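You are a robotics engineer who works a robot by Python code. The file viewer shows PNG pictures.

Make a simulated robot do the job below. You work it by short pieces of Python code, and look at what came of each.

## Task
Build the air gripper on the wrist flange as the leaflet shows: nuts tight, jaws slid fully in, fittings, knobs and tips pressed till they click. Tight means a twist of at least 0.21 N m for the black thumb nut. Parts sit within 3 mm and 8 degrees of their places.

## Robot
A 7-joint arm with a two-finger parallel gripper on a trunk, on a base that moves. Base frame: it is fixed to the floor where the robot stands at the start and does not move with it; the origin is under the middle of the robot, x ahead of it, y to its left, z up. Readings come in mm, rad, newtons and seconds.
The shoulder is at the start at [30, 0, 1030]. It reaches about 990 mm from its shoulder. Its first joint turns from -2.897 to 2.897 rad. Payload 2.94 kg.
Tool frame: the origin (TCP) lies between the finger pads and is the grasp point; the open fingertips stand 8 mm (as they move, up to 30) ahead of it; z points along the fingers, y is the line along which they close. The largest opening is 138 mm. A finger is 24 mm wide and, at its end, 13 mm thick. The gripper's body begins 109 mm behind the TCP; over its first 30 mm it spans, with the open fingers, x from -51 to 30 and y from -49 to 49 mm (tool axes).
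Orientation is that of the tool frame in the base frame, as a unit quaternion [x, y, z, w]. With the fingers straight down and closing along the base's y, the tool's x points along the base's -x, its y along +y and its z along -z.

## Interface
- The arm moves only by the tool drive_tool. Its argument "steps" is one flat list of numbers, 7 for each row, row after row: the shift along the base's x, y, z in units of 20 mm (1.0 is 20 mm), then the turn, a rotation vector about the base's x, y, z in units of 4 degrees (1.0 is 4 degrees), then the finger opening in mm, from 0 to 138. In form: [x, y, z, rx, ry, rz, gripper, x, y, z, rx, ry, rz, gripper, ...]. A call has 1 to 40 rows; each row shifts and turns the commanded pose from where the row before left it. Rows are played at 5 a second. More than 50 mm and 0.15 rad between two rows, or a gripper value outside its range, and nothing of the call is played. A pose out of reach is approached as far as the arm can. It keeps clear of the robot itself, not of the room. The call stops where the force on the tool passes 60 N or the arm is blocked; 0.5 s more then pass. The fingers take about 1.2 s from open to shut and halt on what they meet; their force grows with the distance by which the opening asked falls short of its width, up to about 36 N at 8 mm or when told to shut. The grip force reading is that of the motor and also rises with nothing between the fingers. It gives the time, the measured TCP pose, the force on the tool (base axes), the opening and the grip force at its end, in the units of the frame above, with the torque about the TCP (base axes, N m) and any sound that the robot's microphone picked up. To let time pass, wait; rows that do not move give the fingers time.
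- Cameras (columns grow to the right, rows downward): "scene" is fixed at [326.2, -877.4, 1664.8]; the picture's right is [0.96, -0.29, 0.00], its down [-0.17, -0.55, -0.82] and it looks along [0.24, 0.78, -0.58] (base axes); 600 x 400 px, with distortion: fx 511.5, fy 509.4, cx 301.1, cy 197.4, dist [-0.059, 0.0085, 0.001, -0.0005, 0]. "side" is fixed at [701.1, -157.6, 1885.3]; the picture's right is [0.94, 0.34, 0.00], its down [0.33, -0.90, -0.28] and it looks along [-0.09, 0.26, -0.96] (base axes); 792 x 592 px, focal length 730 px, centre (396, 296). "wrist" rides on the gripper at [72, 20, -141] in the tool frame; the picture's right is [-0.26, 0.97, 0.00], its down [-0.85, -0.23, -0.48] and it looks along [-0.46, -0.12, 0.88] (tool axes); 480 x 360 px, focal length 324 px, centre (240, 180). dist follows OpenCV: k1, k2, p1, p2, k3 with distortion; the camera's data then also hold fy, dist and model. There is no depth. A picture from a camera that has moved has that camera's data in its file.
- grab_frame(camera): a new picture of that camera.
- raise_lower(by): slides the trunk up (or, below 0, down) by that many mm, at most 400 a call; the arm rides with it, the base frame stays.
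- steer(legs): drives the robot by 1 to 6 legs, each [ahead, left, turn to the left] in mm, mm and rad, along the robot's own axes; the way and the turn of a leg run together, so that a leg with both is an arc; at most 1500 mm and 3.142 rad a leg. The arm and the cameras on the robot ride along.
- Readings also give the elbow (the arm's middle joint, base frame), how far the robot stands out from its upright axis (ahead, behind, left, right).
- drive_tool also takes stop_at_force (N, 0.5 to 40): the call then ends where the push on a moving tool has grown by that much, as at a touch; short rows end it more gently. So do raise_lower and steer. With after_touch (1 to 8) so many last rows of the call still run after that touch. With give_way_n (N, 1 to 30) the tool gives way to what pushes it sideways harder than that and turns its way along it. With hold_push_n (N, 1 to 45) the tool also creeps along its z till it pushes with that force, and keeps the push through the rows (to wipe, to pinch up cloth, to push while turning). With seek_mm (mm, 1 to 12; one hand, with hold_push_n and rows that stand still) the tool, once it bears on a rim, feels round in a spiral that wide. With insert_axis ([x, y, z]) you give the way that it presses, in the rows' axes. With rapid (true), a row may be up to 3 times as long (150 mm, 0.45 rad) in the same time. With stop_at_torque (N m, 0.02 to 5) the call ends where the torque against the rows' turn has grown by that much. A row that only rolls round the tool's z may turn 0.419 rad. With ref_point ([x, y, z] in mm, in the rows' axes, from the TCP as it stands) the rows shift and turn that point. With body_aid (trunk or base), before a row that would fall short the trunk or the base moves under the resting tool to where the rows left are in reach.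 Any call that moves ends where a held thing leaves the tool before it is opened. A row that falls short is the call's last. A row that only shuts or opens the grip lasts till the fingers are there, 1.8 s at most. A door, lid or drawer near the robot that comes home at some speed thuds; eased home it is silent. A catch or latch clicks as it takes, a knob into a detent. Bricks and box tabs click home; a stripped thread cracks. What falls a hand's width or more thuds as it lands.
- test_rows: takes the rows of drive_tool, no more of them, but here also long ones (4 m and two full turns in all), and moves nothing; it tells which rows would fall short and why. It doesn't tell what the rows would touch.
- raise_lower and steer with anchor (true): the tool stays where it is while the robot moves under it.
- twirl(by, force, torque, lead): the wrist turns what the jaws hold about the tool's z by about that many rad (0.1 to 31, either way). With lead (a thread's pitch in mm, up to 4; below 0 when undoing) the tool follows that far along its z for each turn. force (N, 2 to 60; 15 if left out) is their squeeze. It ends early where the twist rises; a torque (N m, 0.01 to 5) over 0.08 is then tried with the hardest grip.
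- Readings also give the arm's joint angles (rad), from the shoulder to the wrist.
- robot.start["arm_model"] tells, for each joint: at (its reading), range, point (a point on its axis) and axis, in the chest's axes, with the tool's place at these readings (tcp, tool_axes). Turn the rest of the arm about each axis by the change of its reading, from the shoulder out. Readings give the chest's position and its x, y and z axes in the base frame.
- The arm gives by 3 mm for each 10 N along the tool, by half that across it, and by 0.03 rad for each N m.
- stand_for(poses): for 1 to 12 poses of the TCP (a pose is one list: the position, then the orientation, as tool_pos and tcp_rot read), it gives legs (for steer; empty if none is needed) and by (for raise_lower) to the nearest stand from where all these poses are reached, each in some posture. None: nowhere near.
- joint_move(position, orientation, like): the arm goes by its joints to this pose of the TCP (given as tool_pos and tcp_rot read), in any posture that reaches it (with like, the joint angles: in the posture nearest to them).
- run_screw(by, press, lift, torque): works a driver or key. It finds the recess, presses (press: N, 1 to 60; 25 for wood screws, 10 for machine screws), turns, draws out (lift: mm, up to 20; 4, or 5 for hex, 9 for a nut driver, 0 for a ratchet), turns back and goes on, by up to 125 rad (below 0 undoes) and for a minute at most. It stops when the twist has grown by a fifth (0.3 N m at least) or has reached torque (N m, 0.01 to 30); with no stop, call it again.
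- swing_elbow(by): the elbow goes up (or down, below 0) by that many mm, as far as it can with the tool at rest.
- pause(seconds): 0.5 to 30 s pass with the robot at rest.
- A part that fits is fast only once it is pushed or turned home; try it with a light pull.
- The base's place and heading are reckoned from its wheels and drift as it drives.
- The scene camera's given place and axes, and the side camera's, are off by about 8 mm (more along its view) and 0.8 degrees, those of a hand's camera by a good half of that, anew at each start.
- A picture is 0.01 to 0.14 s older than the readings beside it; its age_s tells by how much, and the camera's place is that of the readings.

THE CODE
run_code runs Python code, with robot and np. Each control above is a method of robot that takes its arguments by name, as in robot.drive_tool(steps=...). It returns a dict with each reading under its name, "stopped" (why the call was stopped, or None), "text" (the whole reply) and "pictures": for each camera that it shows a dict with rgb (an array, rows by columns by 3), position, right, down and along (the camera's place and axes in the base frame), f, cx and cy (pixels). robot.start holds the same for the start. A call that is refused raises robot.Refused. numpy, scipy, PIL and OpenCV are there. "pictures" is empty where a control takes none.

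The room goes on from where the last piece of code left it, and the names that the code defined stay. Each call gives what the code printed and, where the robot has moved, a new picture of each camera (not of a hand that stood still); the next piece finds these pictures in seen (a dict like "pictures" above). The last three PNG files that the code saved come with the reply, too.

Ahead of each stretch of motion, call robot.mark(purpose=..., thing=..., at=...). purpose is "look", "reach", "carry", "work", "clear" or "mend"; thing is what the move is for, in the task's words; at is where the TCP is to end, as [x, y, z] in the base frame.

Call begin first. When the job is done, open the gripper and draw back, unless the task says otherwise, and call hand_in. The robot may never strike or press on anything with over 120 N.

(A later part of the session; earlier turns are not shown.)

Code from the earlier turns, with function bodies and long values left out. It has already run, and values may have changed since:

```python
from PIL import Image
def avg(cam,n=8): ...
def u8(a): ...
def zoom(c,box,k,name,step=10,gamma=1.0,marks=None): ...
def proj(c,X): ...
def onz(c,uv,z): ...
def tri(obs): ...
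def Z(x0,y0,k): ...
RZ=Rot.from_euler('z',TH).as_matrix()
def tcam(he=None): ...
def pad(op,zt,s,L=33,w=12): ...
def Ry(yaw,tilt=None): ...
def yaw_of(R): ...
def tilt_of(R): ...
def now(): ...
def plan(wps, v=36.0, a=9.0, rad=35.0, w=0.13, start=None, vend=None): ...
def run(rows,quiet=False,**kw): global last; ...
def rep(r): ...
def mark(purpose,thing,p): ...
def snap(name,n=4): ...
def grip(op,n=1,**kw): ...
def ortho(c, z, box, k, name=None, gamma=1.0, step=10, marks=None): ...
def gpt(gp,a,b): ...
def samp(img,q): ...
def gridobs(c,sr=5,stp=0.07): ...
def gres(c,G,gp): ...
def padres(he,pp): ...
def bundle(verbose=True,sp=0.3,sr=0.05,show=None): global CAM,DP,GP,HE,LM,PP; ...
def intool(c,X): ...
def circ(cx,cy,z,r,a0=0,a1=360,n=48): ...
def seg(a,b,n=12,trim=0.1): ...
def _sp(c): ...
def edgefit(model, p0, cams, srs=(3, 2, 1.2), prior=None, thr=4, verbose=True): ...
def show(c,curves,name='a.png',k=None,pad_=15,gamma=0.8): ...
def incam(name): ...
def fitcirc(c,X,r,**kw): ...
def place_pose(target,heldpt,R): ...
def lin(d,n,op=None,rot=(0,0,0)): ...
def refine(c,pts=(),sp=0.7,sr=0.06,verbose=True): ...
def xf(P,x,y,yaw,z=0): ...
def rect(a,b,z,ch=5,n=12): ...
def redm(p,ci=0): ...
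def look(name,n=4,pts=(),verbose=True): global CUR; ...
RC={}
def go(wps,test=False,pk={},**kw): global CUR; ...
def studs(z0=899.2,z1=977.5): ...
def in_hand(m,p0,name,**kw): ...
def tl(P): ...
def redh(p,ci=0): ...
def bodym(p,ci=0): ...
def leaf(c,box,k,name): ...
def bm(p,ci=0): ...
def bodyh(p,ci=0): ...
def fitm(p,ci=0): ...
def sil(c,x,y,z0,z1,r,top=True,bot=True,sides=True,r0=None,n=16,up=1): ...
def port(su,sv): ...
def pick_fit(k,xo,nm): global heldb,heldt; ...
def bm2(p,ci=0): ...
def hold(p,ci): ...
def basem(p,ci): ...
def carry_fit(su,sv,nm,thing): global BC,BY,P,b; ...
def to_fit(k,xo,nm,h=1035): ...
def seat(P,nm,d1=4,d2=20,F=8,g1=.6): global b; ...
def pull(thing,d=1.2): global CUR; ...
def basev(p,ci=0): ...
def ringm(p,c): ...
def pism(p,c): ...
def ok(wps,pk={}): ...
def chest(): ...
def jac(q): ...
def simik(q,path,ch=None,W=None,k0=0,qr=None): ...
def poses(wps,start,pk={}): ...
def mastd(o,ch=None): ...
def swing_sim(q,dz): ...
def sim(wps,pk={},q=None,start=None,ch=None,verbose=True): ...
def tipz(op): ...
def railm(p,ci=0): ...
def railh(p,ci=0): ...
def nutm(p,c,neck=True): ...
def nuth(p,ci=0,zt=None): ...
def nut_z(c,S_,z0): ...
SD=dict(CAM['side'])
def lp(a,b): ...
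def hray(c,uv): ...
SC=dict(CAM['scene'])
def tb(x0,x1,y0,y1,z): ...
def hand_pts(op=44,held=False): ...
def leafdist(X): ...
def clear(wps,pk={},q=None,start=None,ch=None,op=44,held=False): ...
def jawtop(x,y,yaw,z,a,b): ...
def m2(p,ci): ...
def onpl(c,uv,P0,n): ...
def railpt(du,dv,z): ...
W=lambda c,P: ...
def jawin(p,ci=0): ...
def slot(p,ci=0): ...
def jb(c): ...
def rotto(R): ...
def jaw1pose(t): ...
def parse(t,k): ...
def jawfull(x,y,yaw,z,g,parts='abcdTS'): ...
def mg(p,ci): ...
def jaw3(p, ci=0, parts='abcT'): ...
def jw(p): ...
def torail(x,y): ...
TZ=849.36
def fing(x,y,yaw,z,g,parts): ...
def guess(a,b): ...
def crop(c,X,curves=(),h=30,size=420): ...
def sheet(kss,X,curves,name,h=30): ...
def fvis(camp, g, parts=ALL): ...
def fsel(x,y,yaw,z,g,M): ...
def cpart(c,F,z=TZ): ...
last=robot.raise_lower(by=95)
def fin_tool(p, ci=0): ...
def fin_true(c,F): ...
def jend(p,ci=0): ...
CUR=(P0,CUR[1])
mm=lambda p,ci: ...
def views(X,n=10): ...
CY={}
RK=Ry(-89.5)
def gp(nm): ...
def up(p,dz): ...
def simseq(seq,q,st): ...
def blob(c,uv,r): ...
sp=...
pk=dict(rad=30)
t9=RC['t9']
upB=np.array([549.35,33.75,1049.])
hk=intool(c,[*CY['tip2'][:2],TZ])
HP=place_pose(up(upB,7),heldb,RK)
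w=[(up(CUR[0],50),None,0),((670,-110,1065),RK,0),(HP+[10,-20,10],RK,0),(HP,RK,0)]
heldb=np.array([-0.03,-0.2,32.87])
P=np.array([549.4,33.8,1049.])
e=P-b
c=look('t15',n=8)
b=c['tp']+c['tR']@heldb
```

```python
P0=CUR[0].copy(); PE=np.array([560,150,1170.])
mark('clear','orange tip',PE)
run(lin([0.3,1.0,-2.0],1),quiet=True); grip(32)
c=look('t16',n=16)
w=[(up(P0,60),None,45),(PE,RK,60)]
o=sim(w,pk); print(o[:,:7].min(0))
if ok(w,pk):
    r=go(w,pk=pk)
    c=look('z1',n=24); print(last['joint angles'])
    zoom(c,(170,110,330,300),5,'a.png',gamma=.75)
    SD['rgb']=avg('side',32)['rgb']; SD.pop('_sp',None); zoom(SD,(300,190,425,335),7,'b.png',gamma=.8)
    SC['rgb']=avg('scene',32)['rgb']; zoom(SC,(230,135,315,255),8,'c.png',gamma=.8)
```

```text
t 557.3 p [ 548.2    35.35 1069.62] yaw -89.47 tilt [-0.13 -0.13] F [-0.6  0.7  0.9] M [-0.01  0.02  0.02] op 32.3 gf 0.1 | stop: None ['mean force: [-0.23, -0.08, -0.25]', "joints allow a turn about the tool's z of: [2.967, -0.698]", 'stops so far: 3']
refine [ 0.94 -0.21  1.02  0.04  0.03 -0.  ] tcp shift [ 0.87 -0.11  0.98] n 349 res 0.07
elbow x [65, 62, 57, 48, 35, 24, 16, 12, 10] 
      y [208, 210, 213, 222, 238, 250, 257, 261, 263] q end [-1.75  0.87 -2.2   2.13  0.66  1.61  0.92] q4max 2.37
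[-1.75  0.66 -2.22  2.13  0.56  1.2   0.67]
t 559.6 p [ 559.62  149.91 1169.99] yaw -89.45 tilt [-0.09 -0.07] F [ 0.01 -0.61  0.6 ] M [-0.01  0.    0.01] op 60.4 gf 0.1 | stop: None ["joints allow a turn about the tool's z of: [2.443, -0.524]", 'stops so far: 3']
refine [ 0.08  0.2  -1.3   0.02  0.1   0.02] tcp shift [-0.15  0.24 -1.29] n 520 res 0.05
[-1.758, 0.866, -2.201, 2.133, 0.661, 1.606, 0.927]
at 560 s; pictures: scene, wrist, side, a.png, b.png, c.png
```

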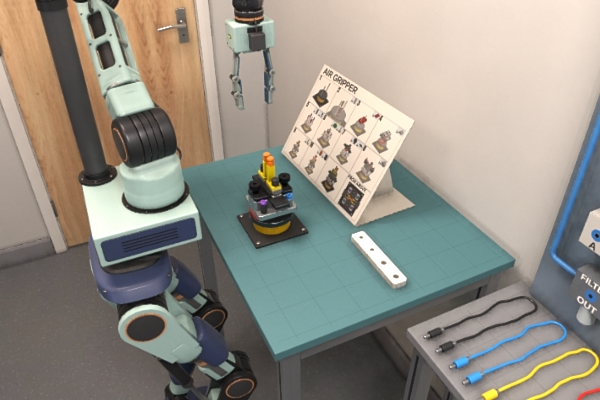

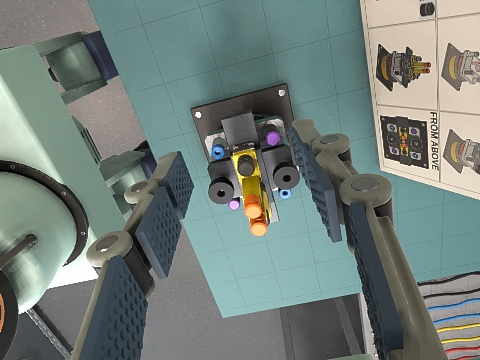

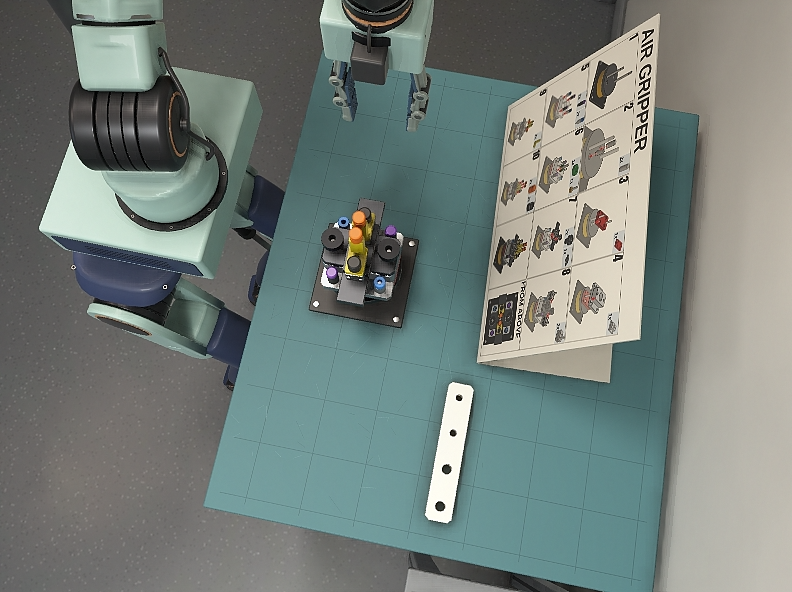

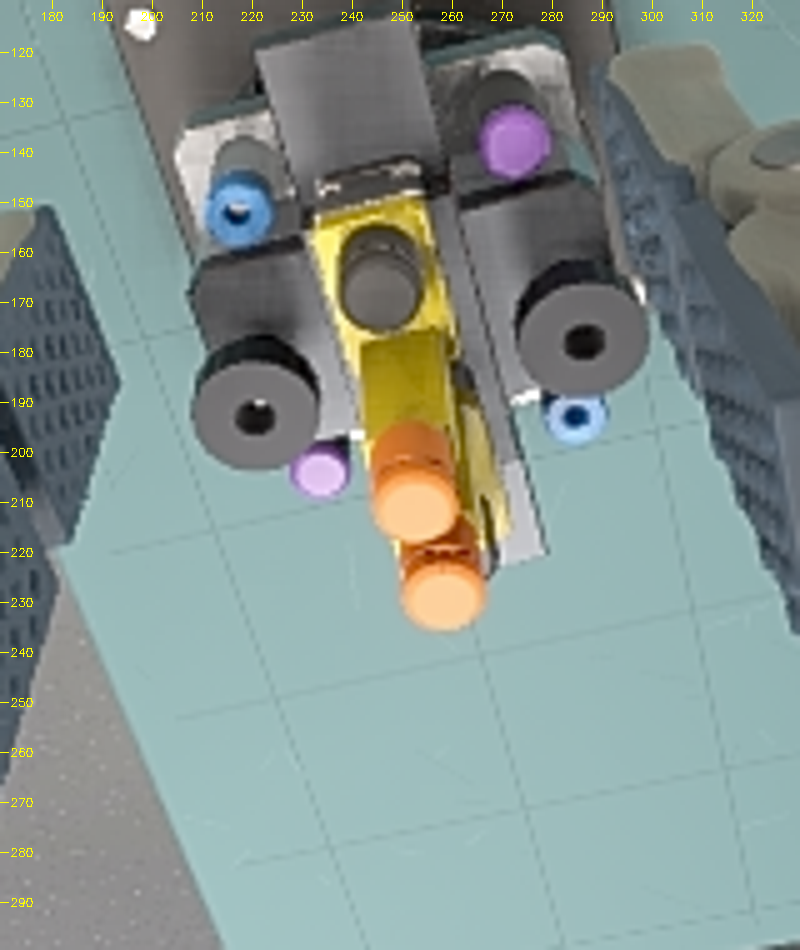

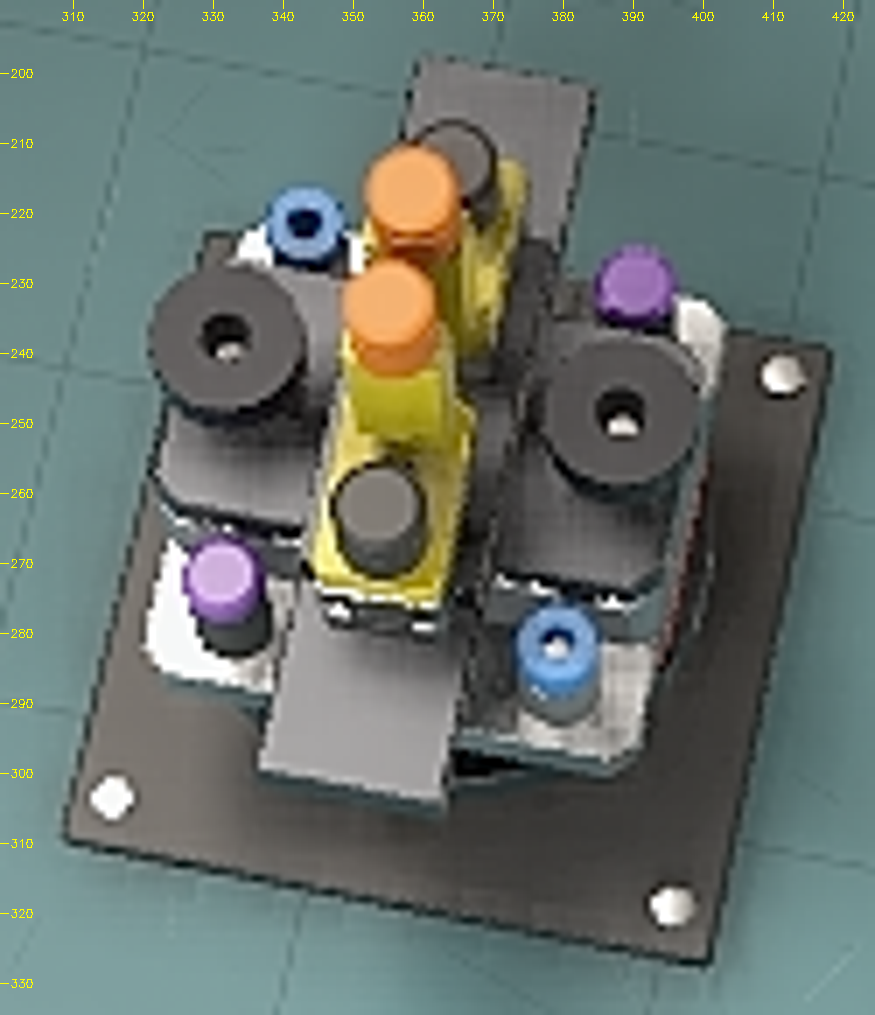

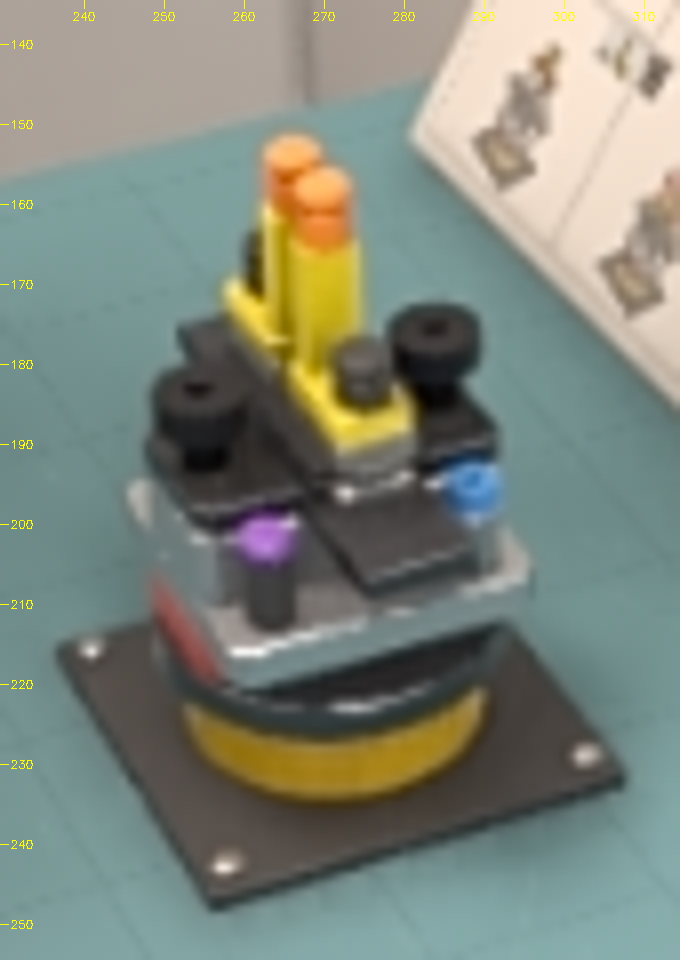

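```python
z1c=RC['z1']; t16=RC['t16']
def topfit(p0,cams,r):
    mc=lambda p,ci:sil(cams[ci],p[0],p[1],p[2]-5,p[2],r,bot=False,sides=False)+[circ(p[0],p[1],p[2]+.3,r-1.4,n=20)]
    return edgefit(mc,p0,cams,srs=(1.5,1),verbose=False)
zw=Z(170,110,5); zd=Z(300,190,7)
obs=dict(tipA=((414,506),(411,187)),tipB=((444,598),(390,302)),knobA=((380,292),(452,160)),purFar=((516,141),(636,283)),purNear=((320,470),(222,573)),blueNear=((239,209),(305,222)),blueFar=((577,416),(557,643)),nutW=((256,413),(226,337)),nutE=((583,338),(620,412)))
for k,(a,b_) in obs.items():
    X,r_=tri([(z1c,zw(*a)),(SD,zd(*b_))]); print(k,'rail frame',torail(*X[:2]).round(1),'z %.1f'%X[2],np.abs(r_).max())
X=onz(SD,zd(379,507),1013); print('knobB',torail(*X[:2]).round(1)); X=onz(SD,zd(452,160),1013); print('knobA',torail(*X[:2]).round(1))
A=np.asarray(robot.start['pictures']['side']['rgb']); B=u8(SD['rgb']); Image.fromarray(np.hstack([A,B])).save('a.png')
leaf(z1c,(0.5,0.66,1,1),5,'b.png')
```

```text
tipA rail frame [-1.1 10.7] z 1055.8 0.14
tipB rail frame [ -0.4 -11.2] z 1056.0 0.05
knobA rail frame [-0.5 34.2] z 1012.3 0.1
purFar rail frame [33.5 37.2] z 958.3 0.25
purNear rail frame [-33.2 -36.4] z 958.6 0.02
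blueNear rail frame [-32.7  37.4] z 957.7 0.27
blueFar rail frame [ 32.8 -37.9] z 958.8 0.14
nutW rail frame [-37.9   0.4] z 988.5 0.11
nutE rail frame [37.8 -0. ] z 988.7 0.1
knobB [  0.3 -34.8]
knobA [-0.5 34. ]
at 560 s; pictures: a.png, b.png
```

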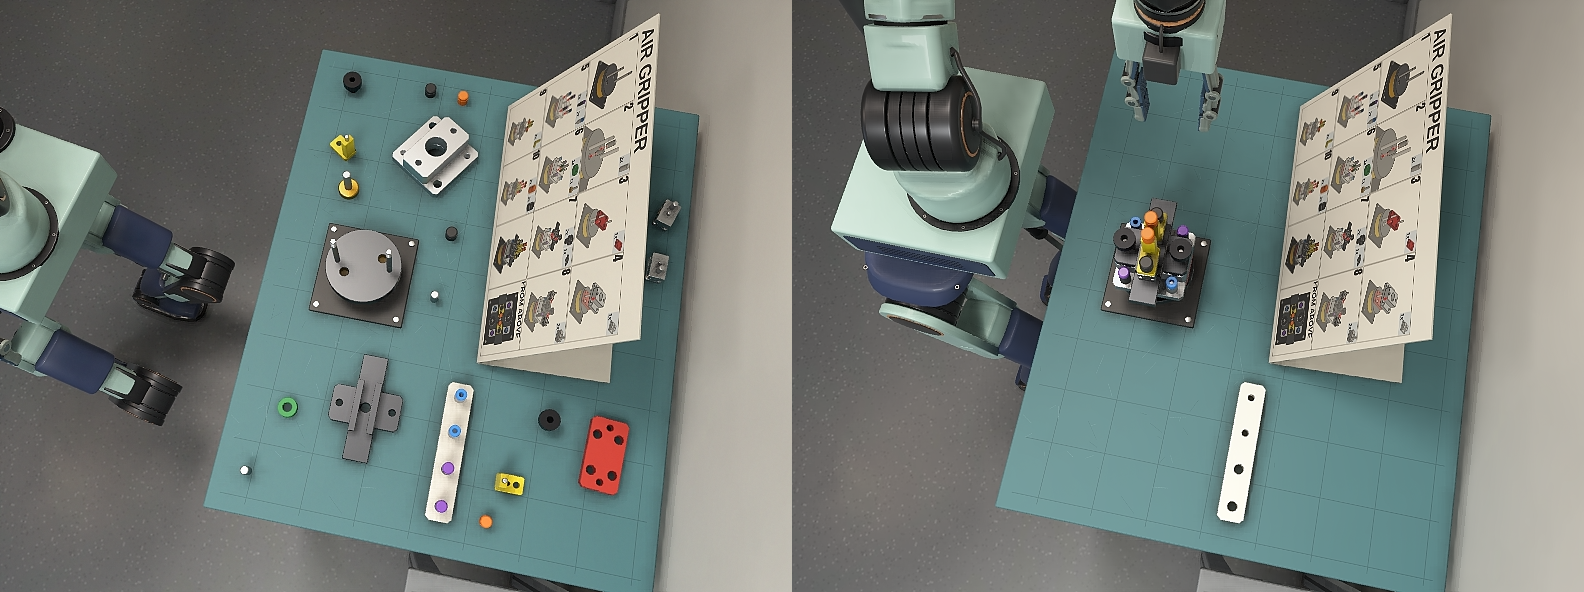

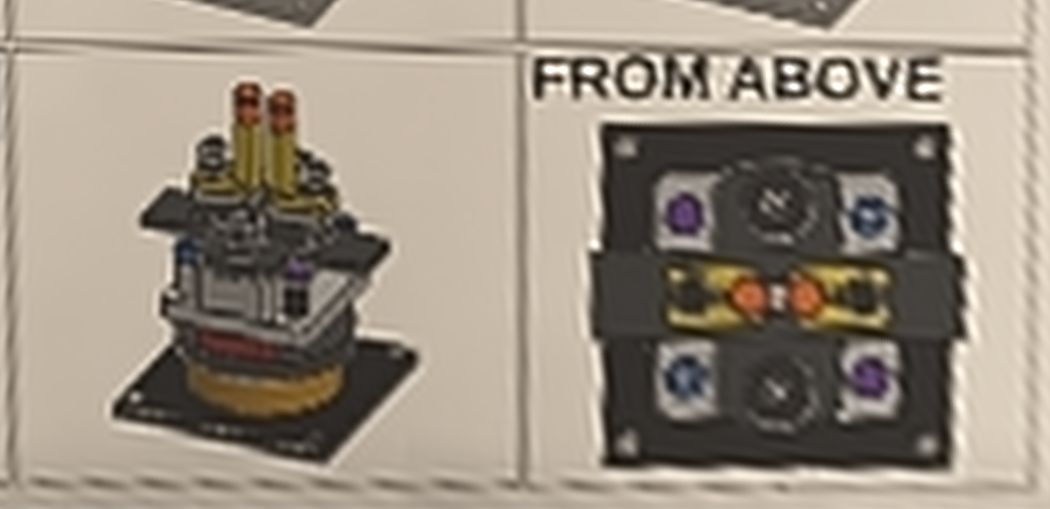

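Request:
hand_in()

```text
Handed in.
```

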